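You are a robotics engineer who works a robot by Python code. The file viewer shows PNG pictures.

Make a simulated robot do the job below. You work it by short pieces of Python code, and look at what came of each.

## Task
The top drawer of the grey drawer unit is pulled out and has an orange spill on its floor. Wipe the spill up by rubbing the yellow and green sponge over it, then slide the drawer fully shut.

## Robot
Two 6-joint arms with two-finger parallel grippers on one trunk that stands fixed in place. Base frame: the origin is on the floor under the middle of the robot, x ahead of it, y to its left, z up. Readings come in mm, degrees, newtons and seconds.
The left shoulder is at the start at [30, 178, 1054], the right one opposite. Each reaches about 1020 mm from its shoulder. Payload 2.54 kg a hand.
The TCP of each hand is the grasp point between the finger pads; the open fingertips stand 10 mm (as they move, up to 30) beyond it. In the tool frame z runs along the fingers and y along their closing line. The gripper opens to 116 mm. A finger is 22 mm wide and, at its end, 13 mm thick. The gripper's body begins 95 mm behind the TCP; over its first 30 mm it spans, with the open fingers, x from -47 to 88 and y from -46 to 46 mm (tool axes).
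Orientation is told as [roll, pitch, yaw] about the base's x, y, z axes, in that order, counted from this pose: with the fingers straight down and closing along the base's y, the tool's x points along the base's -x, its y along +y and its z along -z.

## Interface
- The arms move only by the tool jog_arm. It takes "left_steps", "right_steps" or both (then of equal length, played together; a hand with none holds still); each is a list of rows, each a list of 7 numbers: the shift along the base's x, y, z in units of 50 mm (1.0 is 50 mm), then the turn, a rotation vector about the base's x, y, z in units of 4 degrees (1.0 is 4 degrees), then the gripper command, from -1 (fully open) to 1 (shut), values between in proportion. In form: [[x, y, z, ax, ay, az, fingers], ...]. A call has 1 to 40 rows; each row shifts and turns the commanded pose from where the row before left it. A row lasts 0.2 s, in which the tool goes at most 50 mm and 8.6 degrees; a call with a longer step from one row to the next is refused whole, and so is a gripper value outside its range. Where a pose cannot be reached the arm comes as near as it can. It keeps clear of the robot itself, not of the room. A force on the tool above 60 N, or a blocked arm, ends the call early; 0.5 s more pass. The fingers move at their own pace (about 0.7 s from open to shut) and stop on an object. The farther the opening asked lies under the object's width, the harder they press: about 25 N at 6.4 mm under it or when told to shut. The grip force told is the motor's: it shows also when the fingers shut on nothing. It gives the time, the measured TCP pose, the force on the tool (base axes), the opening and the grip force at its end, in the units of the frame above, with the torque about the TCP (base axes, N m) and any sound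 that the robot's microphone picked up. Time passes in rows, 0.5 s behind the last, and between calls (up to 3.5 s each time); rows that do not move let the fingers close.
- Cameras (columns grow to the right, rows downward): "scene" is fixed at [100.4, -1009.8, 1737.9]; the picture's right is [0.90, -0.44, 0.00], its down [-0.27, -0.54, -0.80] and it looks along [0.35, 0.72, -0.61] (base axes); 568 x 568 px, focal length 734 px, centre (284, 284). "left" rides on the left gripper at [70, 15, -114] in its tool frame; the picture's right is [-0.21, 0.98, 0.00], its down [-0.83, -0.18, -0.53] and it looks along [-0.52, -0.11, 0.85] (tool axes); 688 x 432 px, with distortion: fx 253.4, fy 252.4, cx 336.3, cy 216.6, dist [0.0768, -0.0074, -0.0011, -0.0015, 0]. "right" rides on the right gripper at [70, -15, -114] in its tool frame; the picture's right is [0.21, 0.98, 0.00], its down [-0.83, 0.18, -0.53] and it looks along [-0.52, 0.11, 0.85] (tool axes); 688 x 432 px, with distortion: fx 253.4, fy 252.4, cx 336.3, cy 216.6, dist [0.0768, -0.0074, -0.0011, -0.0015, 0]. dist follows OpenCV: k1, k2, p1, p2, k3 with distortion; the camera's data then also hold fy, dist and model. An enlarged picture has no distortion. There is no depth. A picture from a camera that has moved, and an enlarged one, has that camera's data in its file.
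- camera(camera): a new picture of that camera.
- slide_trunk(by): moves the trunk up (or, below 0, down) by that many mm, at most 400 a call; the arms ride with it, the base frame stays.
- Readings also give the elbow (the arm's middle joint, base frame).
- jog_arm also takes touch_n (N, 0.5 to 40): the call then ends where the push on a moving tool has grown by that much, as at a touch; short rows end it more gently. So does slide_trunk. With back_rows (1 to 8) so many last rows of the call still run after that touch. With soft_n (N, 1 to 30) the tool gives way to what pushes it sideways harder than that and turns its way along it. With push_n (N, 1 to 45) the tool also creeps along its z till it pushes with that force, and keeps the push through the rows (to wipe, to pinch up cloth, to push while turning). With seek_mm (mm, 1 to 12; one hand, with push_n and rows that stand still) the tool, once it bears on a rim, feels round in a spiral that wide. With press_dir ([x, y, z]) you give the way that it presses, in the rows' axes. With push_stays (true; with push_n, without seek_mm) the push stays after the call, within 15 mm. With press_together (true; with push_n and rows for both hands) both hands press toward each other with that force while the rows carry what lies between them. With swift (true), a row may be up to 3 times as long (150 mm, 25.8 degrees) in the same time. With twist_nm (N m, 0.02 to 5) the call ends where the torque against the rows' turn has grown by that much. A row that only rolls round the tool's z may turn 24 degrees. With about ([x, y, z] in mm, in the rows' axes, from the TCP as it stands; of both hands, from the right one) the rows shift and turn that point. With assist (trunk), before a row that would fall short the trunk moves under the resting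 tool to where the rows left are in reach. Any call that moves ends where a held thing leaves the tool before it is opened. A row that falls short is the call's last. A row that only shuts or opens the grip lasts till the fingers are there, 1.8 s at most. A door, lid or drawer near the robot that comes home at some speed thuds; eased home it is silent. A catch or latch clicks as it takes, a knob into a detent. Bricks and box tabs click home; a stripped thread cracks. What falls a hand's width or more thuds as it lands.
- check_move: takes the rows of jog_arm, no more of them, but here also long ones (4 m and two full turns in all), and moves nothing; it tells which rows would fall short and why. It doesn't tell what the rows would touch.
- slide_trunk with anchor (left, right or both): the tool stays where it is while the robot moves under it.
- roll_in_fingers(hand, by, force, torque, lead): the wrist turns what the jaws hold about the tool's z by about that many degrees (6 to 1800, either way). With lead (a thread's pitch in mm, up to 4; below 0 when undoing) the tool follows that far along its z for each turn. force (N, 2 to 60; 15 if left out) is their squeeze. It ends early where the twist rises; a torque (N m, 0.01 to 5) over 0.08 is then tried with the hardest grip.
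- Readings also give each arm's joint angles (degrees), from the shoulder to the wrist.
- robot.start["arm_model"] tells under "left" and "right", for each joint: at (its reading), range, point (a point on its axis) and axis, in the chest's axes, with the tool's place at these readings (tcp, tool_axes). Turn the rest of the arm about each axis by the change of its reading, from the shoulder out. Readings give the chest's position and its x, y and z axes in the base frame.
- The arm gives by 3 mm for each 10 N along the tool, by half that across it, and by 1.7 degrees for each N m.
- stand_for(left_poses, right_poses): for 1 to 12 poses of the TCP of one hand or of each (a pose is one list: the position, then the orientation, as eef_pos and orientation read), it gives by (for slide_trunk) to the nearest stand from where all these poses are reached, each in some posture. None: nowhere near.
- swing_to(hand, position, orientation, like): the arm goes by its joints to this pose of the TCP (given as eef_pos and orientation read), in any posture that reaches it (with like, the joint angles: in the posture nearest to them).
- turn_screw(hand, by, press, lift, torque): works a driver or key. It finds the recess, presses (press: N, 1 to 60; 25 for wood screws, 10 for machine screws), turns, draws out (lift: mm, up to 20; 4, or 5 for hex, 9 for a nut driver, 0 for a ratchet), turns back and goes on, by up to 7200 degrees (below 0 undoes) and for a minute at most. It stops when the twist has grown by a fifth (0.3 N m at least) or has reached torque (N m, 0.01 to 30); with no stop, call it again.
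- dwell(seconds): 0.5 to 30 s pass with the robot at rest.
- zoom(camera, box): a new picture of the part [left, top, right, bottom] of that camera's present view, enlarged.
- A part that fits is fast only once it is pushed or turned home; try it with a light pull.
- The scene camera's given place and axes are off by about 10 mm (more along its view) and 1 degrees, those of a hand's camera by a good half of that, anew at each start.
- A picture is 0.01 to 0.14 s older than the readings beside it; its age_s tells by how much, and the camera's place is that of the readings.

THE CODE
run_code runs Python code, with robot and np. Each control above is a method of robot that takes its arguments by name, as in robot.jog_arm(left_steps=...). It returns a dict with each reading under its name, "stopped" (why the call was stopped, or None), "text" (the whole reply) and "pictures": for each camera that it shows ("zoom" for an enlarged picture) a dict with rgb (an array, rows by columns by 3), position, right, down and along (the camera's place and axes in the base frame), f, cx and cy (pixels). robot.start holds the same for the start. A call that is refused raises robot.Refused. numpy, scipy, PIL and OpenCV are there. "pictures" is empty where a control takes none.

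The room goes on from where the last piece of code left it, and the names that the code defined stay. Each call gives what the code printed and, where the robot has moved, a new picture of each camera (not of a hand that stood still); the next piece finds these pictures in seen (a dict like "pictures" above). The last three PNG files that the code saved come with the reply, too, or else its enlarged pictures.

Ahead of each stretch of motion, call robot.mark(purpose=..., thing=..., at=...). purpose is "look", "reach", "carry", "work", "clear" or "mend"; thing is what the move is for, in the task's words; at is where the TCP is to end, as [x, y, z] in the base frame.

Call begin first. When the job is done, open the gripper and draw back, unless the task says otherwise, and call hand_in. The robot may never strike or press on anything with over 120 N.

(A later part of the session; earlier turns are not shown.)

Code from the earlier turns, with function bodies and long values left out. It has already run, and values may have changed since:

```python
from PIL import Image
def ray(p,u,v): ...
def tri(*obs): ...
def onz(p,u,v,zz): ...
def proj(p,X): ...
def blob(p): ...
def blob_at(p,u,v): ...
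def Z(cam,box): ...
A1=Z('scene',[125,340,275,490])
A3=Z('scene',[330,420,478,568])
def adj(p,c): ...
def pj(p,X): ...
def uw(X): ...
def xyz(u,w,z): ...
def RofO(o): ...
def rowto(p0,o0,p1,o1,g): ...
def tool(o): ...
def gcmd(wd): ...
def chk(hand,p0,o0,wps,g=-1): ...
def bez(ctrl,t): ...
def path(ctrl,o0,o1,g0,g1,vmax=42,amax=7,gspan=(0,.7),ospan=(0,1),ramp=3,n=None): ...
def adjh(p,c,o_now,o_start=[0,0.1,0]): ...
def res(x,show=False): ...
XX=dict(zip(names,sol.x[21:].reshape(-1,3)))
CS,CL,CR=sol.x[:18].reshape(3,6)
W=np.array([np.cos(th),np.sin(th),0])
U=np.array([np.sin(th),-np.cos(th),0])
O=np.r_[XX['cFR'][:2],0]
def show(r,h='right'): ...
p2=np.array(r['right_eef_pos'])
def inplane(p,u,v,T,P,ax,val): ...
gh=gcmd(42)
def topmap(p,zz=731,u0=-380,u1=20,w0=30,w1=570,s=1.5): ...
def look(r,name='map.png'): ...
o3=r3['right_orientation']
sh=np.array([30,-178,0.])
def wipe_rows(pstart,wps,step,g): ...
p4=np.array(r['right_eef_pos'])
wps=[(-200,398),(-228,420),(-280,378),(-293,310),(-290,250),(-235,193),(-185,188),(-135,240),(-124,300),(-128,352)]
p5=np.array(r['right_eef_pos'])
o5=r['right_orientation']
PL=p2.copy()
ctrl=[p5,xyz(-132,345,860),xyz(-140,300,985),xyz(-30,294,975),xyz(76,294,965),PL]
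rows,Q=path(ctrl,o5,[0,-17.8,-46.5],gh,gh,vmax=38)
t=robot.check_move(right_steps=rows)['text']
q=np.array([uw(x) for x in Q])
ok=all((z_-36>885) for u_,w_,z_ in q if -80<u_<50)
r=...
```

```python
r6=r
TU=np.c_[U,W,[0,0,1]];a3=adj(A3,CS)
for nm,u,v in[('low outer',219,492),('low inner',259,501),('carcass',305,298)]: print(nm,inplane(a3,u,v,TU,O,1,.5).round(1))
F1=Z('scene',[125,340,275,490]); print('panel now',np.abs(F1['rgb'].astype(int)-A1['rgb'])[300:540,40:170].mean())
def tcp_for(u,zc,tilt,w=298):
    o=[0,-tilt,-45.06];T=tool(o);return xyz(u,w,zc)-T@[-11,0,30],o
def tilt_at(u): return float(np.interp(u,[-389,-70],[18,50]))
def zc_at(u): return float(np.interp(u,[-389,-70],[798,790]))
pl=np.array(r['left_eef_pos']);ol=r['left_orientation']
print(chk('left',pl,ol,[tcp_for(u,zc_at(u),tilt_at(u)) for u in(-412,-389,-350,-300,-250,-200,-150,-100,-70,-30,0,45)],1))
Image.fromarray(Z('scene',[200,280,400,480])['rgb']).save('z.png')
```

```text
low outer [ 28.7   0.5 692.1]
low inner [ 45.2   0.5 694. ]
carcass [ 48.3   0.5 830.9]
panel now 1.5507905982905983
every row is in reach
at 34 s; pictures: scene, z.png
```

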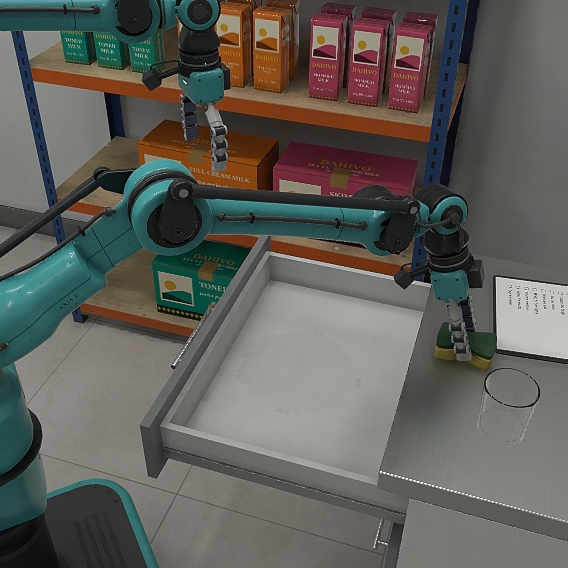

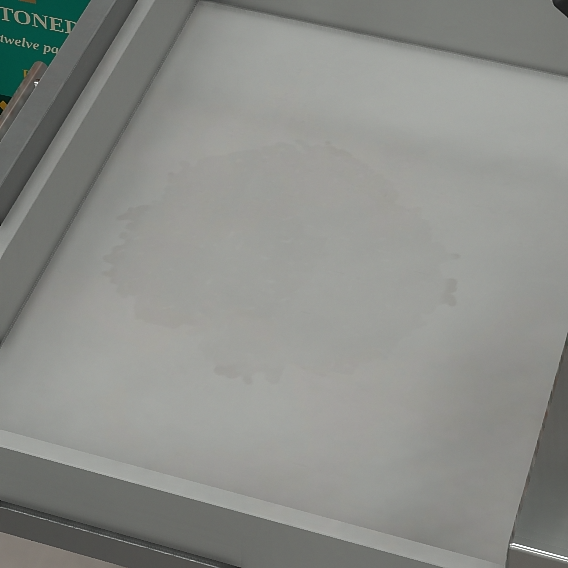

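```python
p6=np.array(r6['right_eef_pos']);o6=r6['right_orientation'];tz=tool(o6)[:,2]
RE=np.array([700,-315,1055.])
rr,Q=path([p6,p6-110*tz,RE],o6,o6,gcmd(90),-1,vmax=38,gspan=(.2,.9))
rr=[[0]*6+[gcmd(90)]]+rr
LP,LO=tcp_for(-410,798,18)
lr,QL=path([pl,LP+[0,0,110]-14*U,LP],ol,LO,-1,1,vmax=42,gspan=(0,.6),ospan=(0,.85))
print(np.array([uw(q) for q in QL]))
t1=robot.check_move(right_steps=rr)['text'];t2=robot.check_move(left_steps=lr)['text'];print(t1,t2)
if 'every row' in t1 and 'every row' in t2:
    robot.mark(purpose='clear',thing='yellow and green sponge',at=[float(x) for x in RE])
    r=robot.jog_arm(right_steps=rr); show(r)
    if not r['stopped']:
        robot.mark(purpose='reach',thing='top drawer',at=[float(x) for x in LP])
        r=robot.jog_arm(left_steps=lr); show(r,'left')
        print(uw(np.array(r['left_eef_pos'])+tool(r['left_orientation'])@[-11,0,30]))
        F2=Z('scene',[150,230,290,370]);F3=Z('scene',[425,305,505,385])
```

```text
[[-413.4  363.1 1137.3]
 [-414.6  360.4 1128.8]
 [-417.6  354.  1108.2]
 [-421.9  344.2 1075.3]
 [-426.1  333.9 1038.4]
 [-429.6  324.4 1001.3]
 [-432.3  315.8  963.9]
 [-433.8  308.4  926.2]
 [-434.   302.6  888.2]
 [-432.7  299.1  853.7]
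 [-430.8  298.1  832. ]
 [-429.7  298.   823.1]]
every row is in reach every row is in reach
clock: 36.8
right_eef_pos: [701.5, -314.4, 1052.0]
right_orientation: [0.1, -17.7, -46.6]
right_wrist_force: [0.0, -0.4, -0.3]
right_moment: [0.02, -0.01, 0.0]
right_width: 114.1
right_grip_force: 0.1
right_joint angles: [7.6, 34.5, 0.0, 99.8, -11.3, 76.1, 40.3]
right_elbow: [227.2, -205.7, 1347.0]
right joints allow a turn about the tool's z of: [130.0, -210.0]
trunk travel left (down, up): [-102.0, 438.0]
clock: 40.5
left_eef_pos: [443.8, 48.6, 825.7]
left_orientation: [0.1, -17.9, -44.8]
left_wrist_force: [-0.1, 0.3, 0.4]
left_moment: [0.02, 0.02, 0.01]
left_width: 0.2
left_grip_force: 20.9
left_joint angles: [-12.1, 26.6, 0.0, 161.0, 9.7, 74.7, -34.0]
left_elbow: [183.1, 145.1, 1371.8]
left joints allow a turn about the tool's z of: [130.0, -200.0]
trunk travel left (down, up): [-102.0, 438.0]
[-410.   296.   800.5]
at 41 s; pictures: scene, right, left, 088_zoom.png, 089_zoom.png
```

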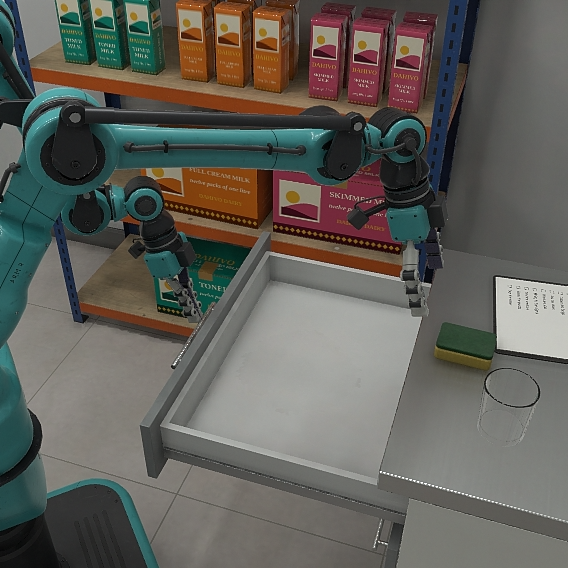

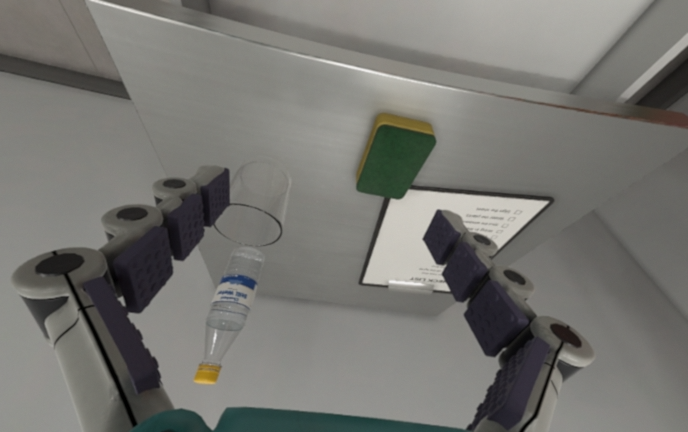

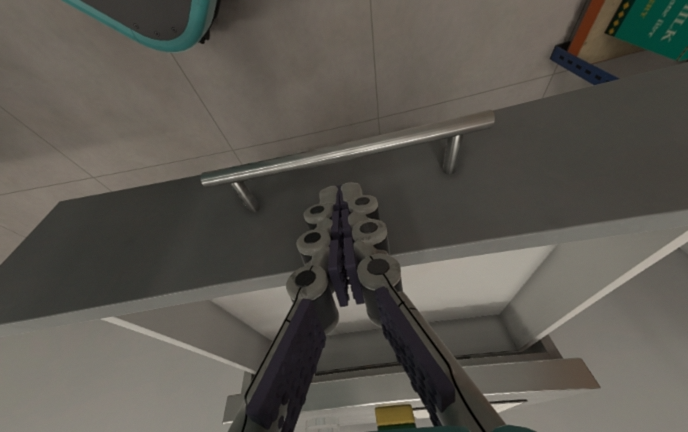

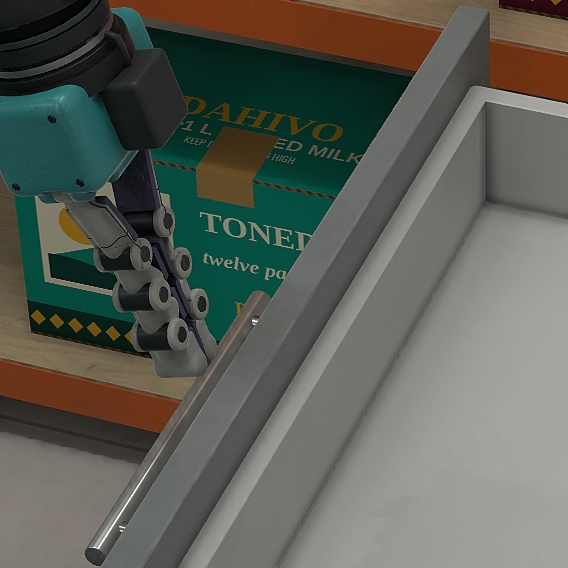

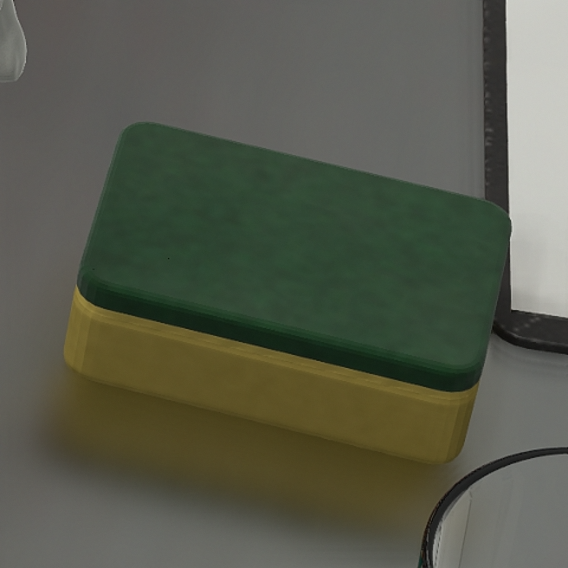

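```python
p7=np.array(r['left_eef_pos']);o7=r['left_orientation']
tip=inplane(adj(F2,CS),180,376,tool(o7),p7,1,-11.2);print('tip',tip)
steps=[7,10,9,10,16,22]+[26]*10+[24,20,16,11,7,4]
us=-410+np.cumsum(steps);print(us)
rows=[];pp,oo=p7,o7
for u in us:
    q,o=tcp_for(u,zc_at(u),tilt_at(u));rows.append([float(x) for x in rowto(pp,oo,q,o,1)]);pp,oo=q,o
t=robot.check_move(left_steps=rows)['text'];print(t)
END,OE=tcp_for(30,790,50)
if 'every row' in t and abs(tip[2]-30)<7:
    robot.mark(purpose='work',thing='top drawer',at=[float(x) for x in END])
    r=robot.jog_arm(left_steps=rows); show(r,'left')
    print(uw(np.array(r['left_eef_pos'])+tool(r['left_orientation'])@[-11,0,30]))
    F4=Z('scene',[330,420,478,568]);F5=Z('scene',[330,290,470,430])
```

```text
tip [ -2.22867646 -11.2         22.40536314]
[-403 -393 -384 -374 -358 -336 -310 -284 -258 -232 -206 -180 -154 -128
 -102  -76  -52  -32  -16   -5    2    6]
every row is in reach
at 41 s; pictures: scene
```

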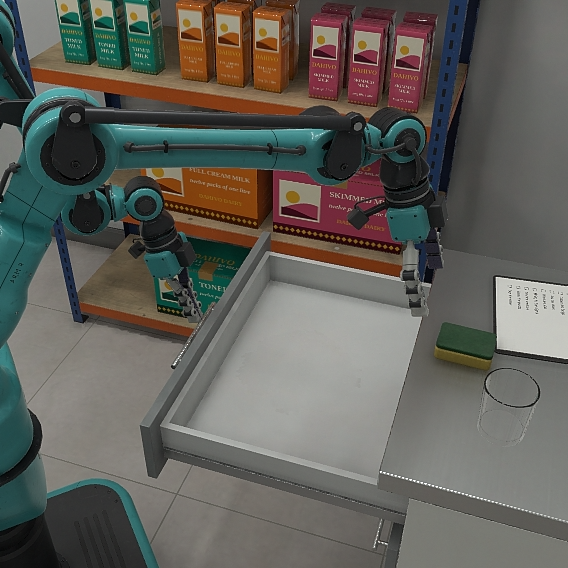

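```python
H1=Z('left',[280,160,400,260]);h1=adjh(H1,CL,o7,[-.1,-.1,-.1]);T7=tool(o7)
for e in(22,26,30): print(e,pj(h1,p7+T7@[10.8,0,e]).round(),pj(H1,p7+T7@[10.8,0,e]).round(),pj(adj(F2,CS),p7+T7@[11,-11.2,e]).round())
L=adjh(robot.camera(camera='left')['pictures']['left'],CL,o7,[-.1,-.1,-.1])
print(proj(L,XX['hR']),proj(L,XX['hL']),proj(L,XX['pRob']),proj(L,XX['cFL']),proj(L,XX['cFLb']))
```

```text
22 [331.  98.] [316.  85.] [156. 376.]
26 [331.  86.] [316.  73.] [159. 383.]
30 [330.  75.] [316.  62.] [162. 389.]
[206.7 176.5] [492.3 113.5] [ 60.3 201.7] [603.  386.7] [582.7 356.8]
at 41 s; pictures: 093_zoom.png
```

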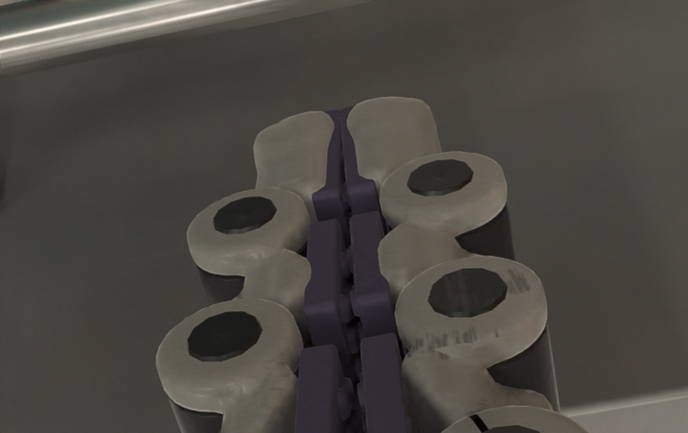

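```python
CT=np.array([-11,0,22.])
def tcp_for(u,zc,tilt,w=298):
    o=[0,-tilt,-45.06];T=tool(o);return xyz(u,w,zc)-T@CT,o
def zc_at(u): return float(np.interp(u,[-389,-70],[805,790]))
rows=[];pp,oo=p7,o7
for u in us-1:
    q,o=tcp_for(u,zc_at(u),tilt_at(u));rows.append([float(x) for x in rowto(pp,oo,q,o,1)]);pp,oo=q,o
t=robot.check_move(left_steps=rows+[[float(x) for x in U*.8]+[0,0,0,1]])['text'];print(t)
END,OE=tcp_for(30,790,50)
if 'every row' in t:
    robot.mark(purpose='work',thing='top drawer',at=[float(x) for x in END])
    r=robot.jog_arm(left_steps=rows); show(r,'left')
    print(uw(np.array(r['left_eef_pos'])+tool(r['left_orientation'])@CT))
    F4=Z('scene',[330,420,478,568]);F5=Z('scene',[330,290,470,430])
```

```text
every row is in reach
clock: 45.3
left_eef_pos: [734.0, -239.4, 795.0]
left_orientation: [-0.1, -49.9, -45.1]
left_wrist_force: [-3.6, 2.1, 0.3]
left_moment: [0.03, 0.07, -0.03]
left_width: 0.2
left_grip_force: 19.4
left_joint angles: [-26.4, 65.2, 0.0, 138.8, 21.2, 43.5, -28.1]
left_elbow: [314.7, 33.4, 1203.1]
left joints allow a turn about the tool's z of: [140.0, -200.0]
trunk travel left (down, up): [-102.0, 438.0]
[  3.1 297.8 789.2]
at 45 s; pictures: scene, left, 097_zoom.png, 098_zoom.png
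```

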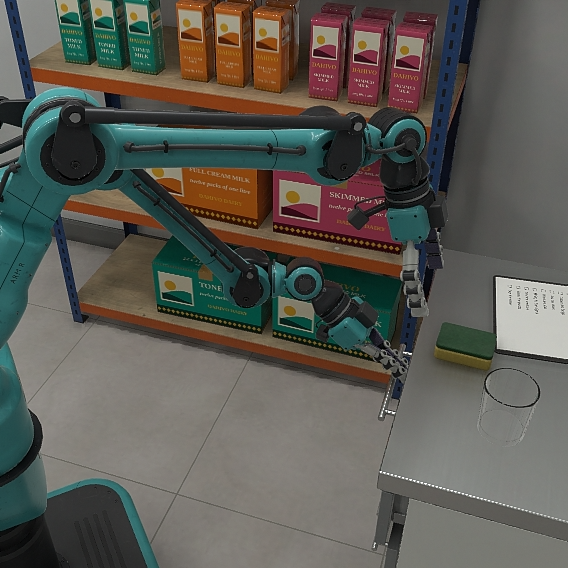

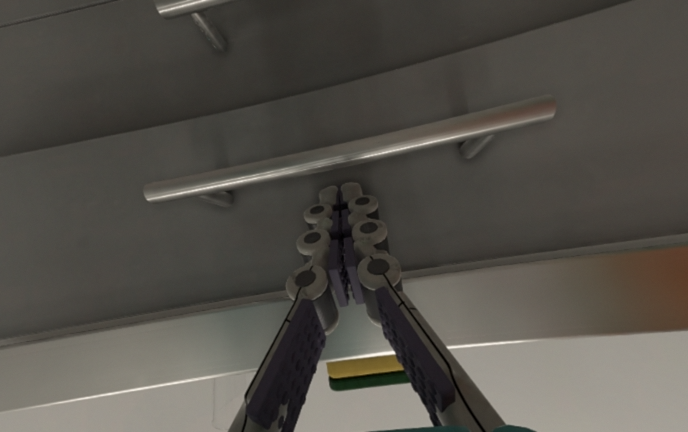

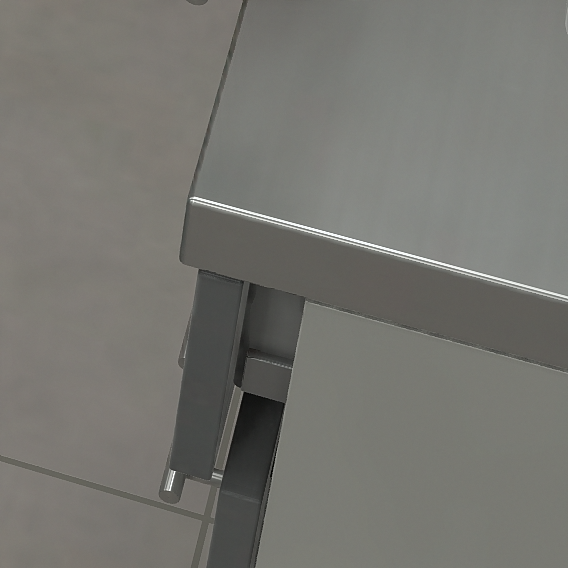

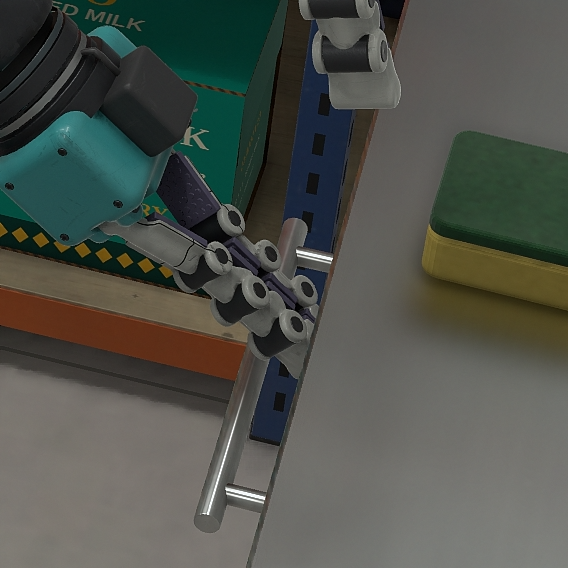

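```python
print(inplane(adj(F4,CS),170,469,TU,O,1,.5))
robot.mark(purpose='work',thing='top drawer',at=[float(x) for x in END])
rows=[[float(x) for x in U*s/50]+[0,0,0,1] for s in[5,5,5,4,3,2.5,2.5,2.5,2.5,2.5]]
r=robot.jog_arm(left_steps=rows,touch_n=10); show(r,'left');print(r['stopped'])
print(uw(np.array(r['left_eef_pos'])+tool(r['left_orientation'])@CT))
F6=Z('scene',[330,420,478,568]);F7=Z('scene',[330,290,470,430])
```

```text
[  7.52274919   0.5        698.07156126]
clock: 47.4
left_eef_pos: [748.6, -254.3, 793.7]
left_orientation: [0.0, -49.9, -45.1]
left_wrist_force: [-0.9, 2.8, -0.1]
left_moment: [0.04, 0.01, 0.05]
left_width: 0.2
left_grip_force: 18.9
left_joint angles: [-27.0, 67.7, 0.0, 135.4, 20.4, 43.2, -27.2]
left_elbow: [320.0, 27.2, 1185.5]
left joints allow a turn about the tool's z of: [140.0, -200.0]
trunk travel left (down, up): [-102.0, 438.0]
heard: click
stopped in row 8 (left hand): the force on the tool changed by as much as was asked; the commanded pose now lies on the row's line, as far along as the tool got
stopped in row 8 (left hand): the force on the tool changed by as much as was asked; the commanded pose now lies on the row's line, as far along as the tool got
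[ 24.  297.6 787.9]
at 47 s; pictures: scene, left, 101_zoom.png, 102_zoom.png
```

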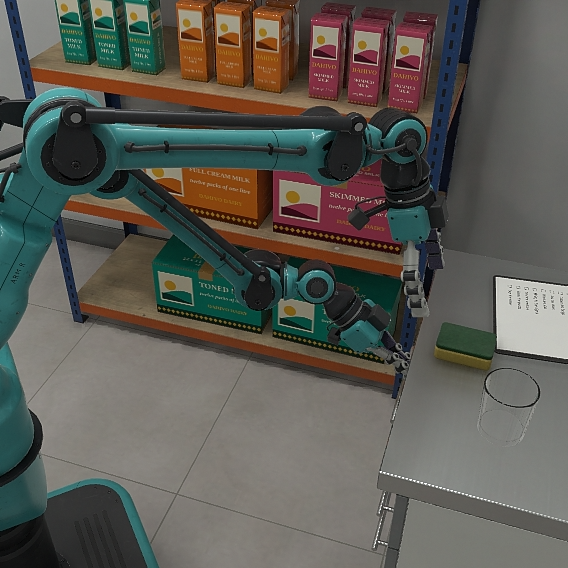

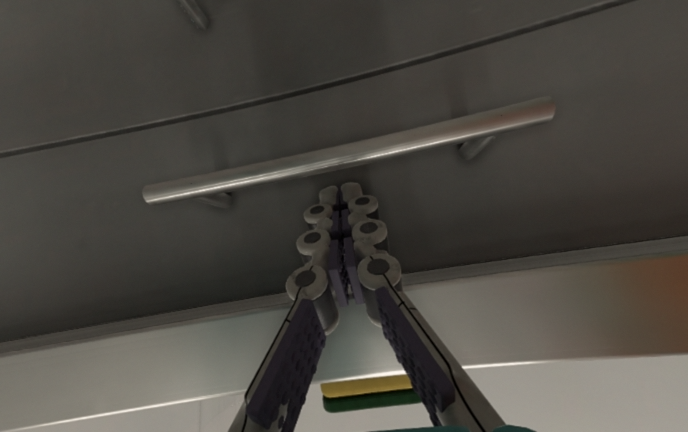

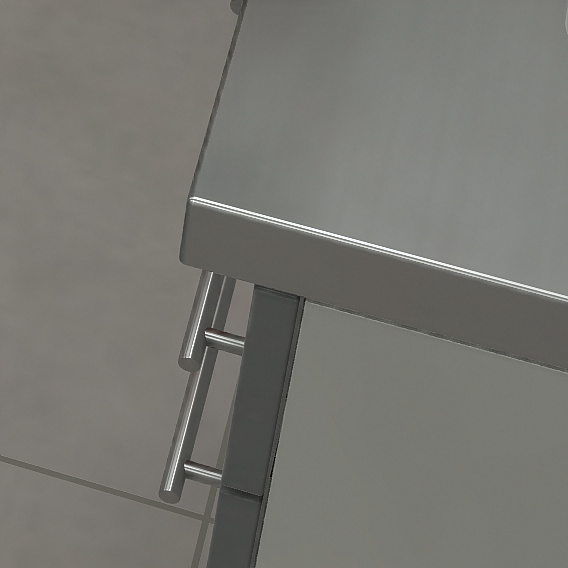

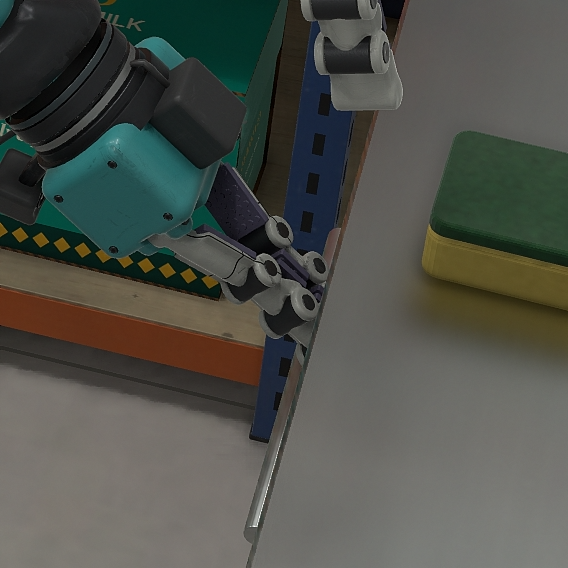

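```python
p8=np.array(r['left_eef_pos']);o8=r['left_orientation'];LE=p8-180*tool(o8)[:,2]
rows,Q=path([p8,LE],o8,o8,1,-1,vmax=36,gspan=(.15,.85))
t=robot.check_move(left_steps=rows)['text'];print(t)
if 'every row' in t:
    robot.mark(purpose='clear',thing='top drawer',at=[float(x) for x in LE])
    r=robot.jog_arm(left_steps=rows);print(r['text'])
    F8=Z('scene',[360,470,458,568]);F9=Z('scene',[400,280,568,448])
```

```text
every row is in reach
clock: 49.6
left_eef_pos: [654.7, -157.7, 911.5]
left_orientation: [0.1, -49.9, -45.1]
left_wrist_force: [0.0, 0.3, -1.3]
left_moment: [0.02, -0.02, -0.02]
left_width: 115.4
left_grip_force: 0.2
left_joint angles: [-22.5, 39.2, 0.0, 141.2, 24.6, 44.9, -33.1]
left_elbow: [234.4, 93.4, 1327.5]
right_eef_pos: [701.1, -314.6, 1053.6]
right_orientation: [0.1, -17.7, -46.6]
right_wrist_force: [-0.5, -0.5, -0.1]
right_moment: [0.01, 0.03, -0.02]
right_width: 114.1
right_grip_force: 0.0
right_joint angles: [7.6, 34.2, 0.0, 99.9, -11.3, 76.1, 40.3]
right_elbow: [229.0, -203.6, 1345.2]
left joints allow a turn about the tool's z of: [140.0, -200.0]
trunk travel left (down, up): [-102.0, 438.0]
chest position: [3.6, -1.4, 1052.7]
chest axes: [[1.0, 0.0, -0.0035], [0.0, 1.0, 0.0009], [0.0035, -0.0009, 1.0]]
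at 50 s; pictures: scene, left, 106_zoom.png, 107_zoom.png
```

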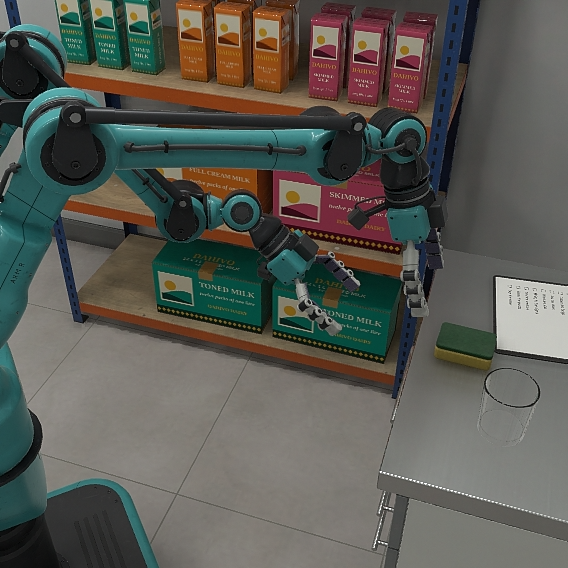

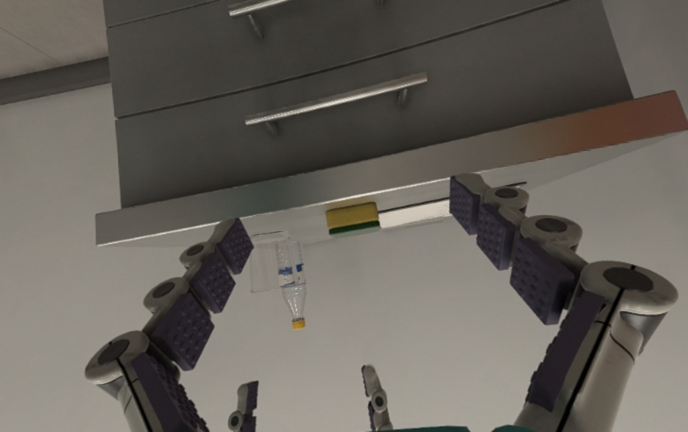

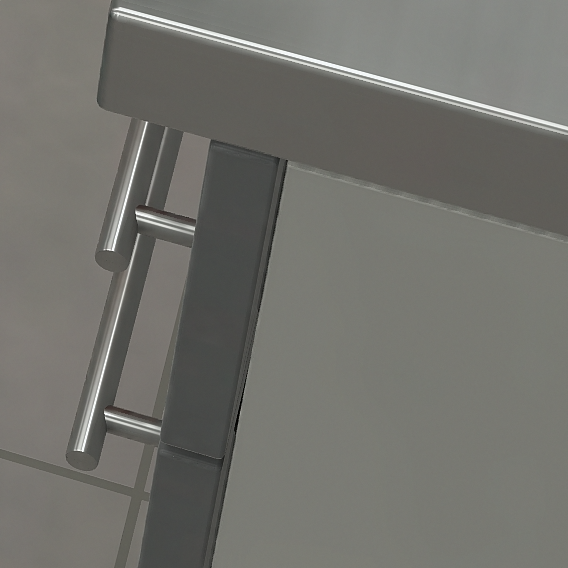

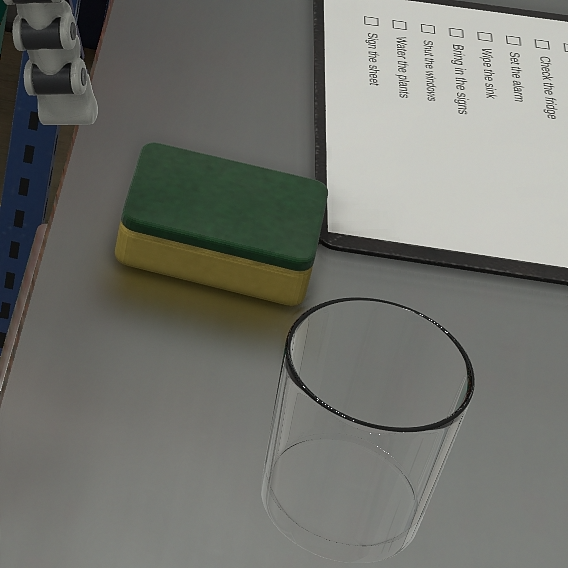

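Request:
hand_in()

```text
Handed in.
```

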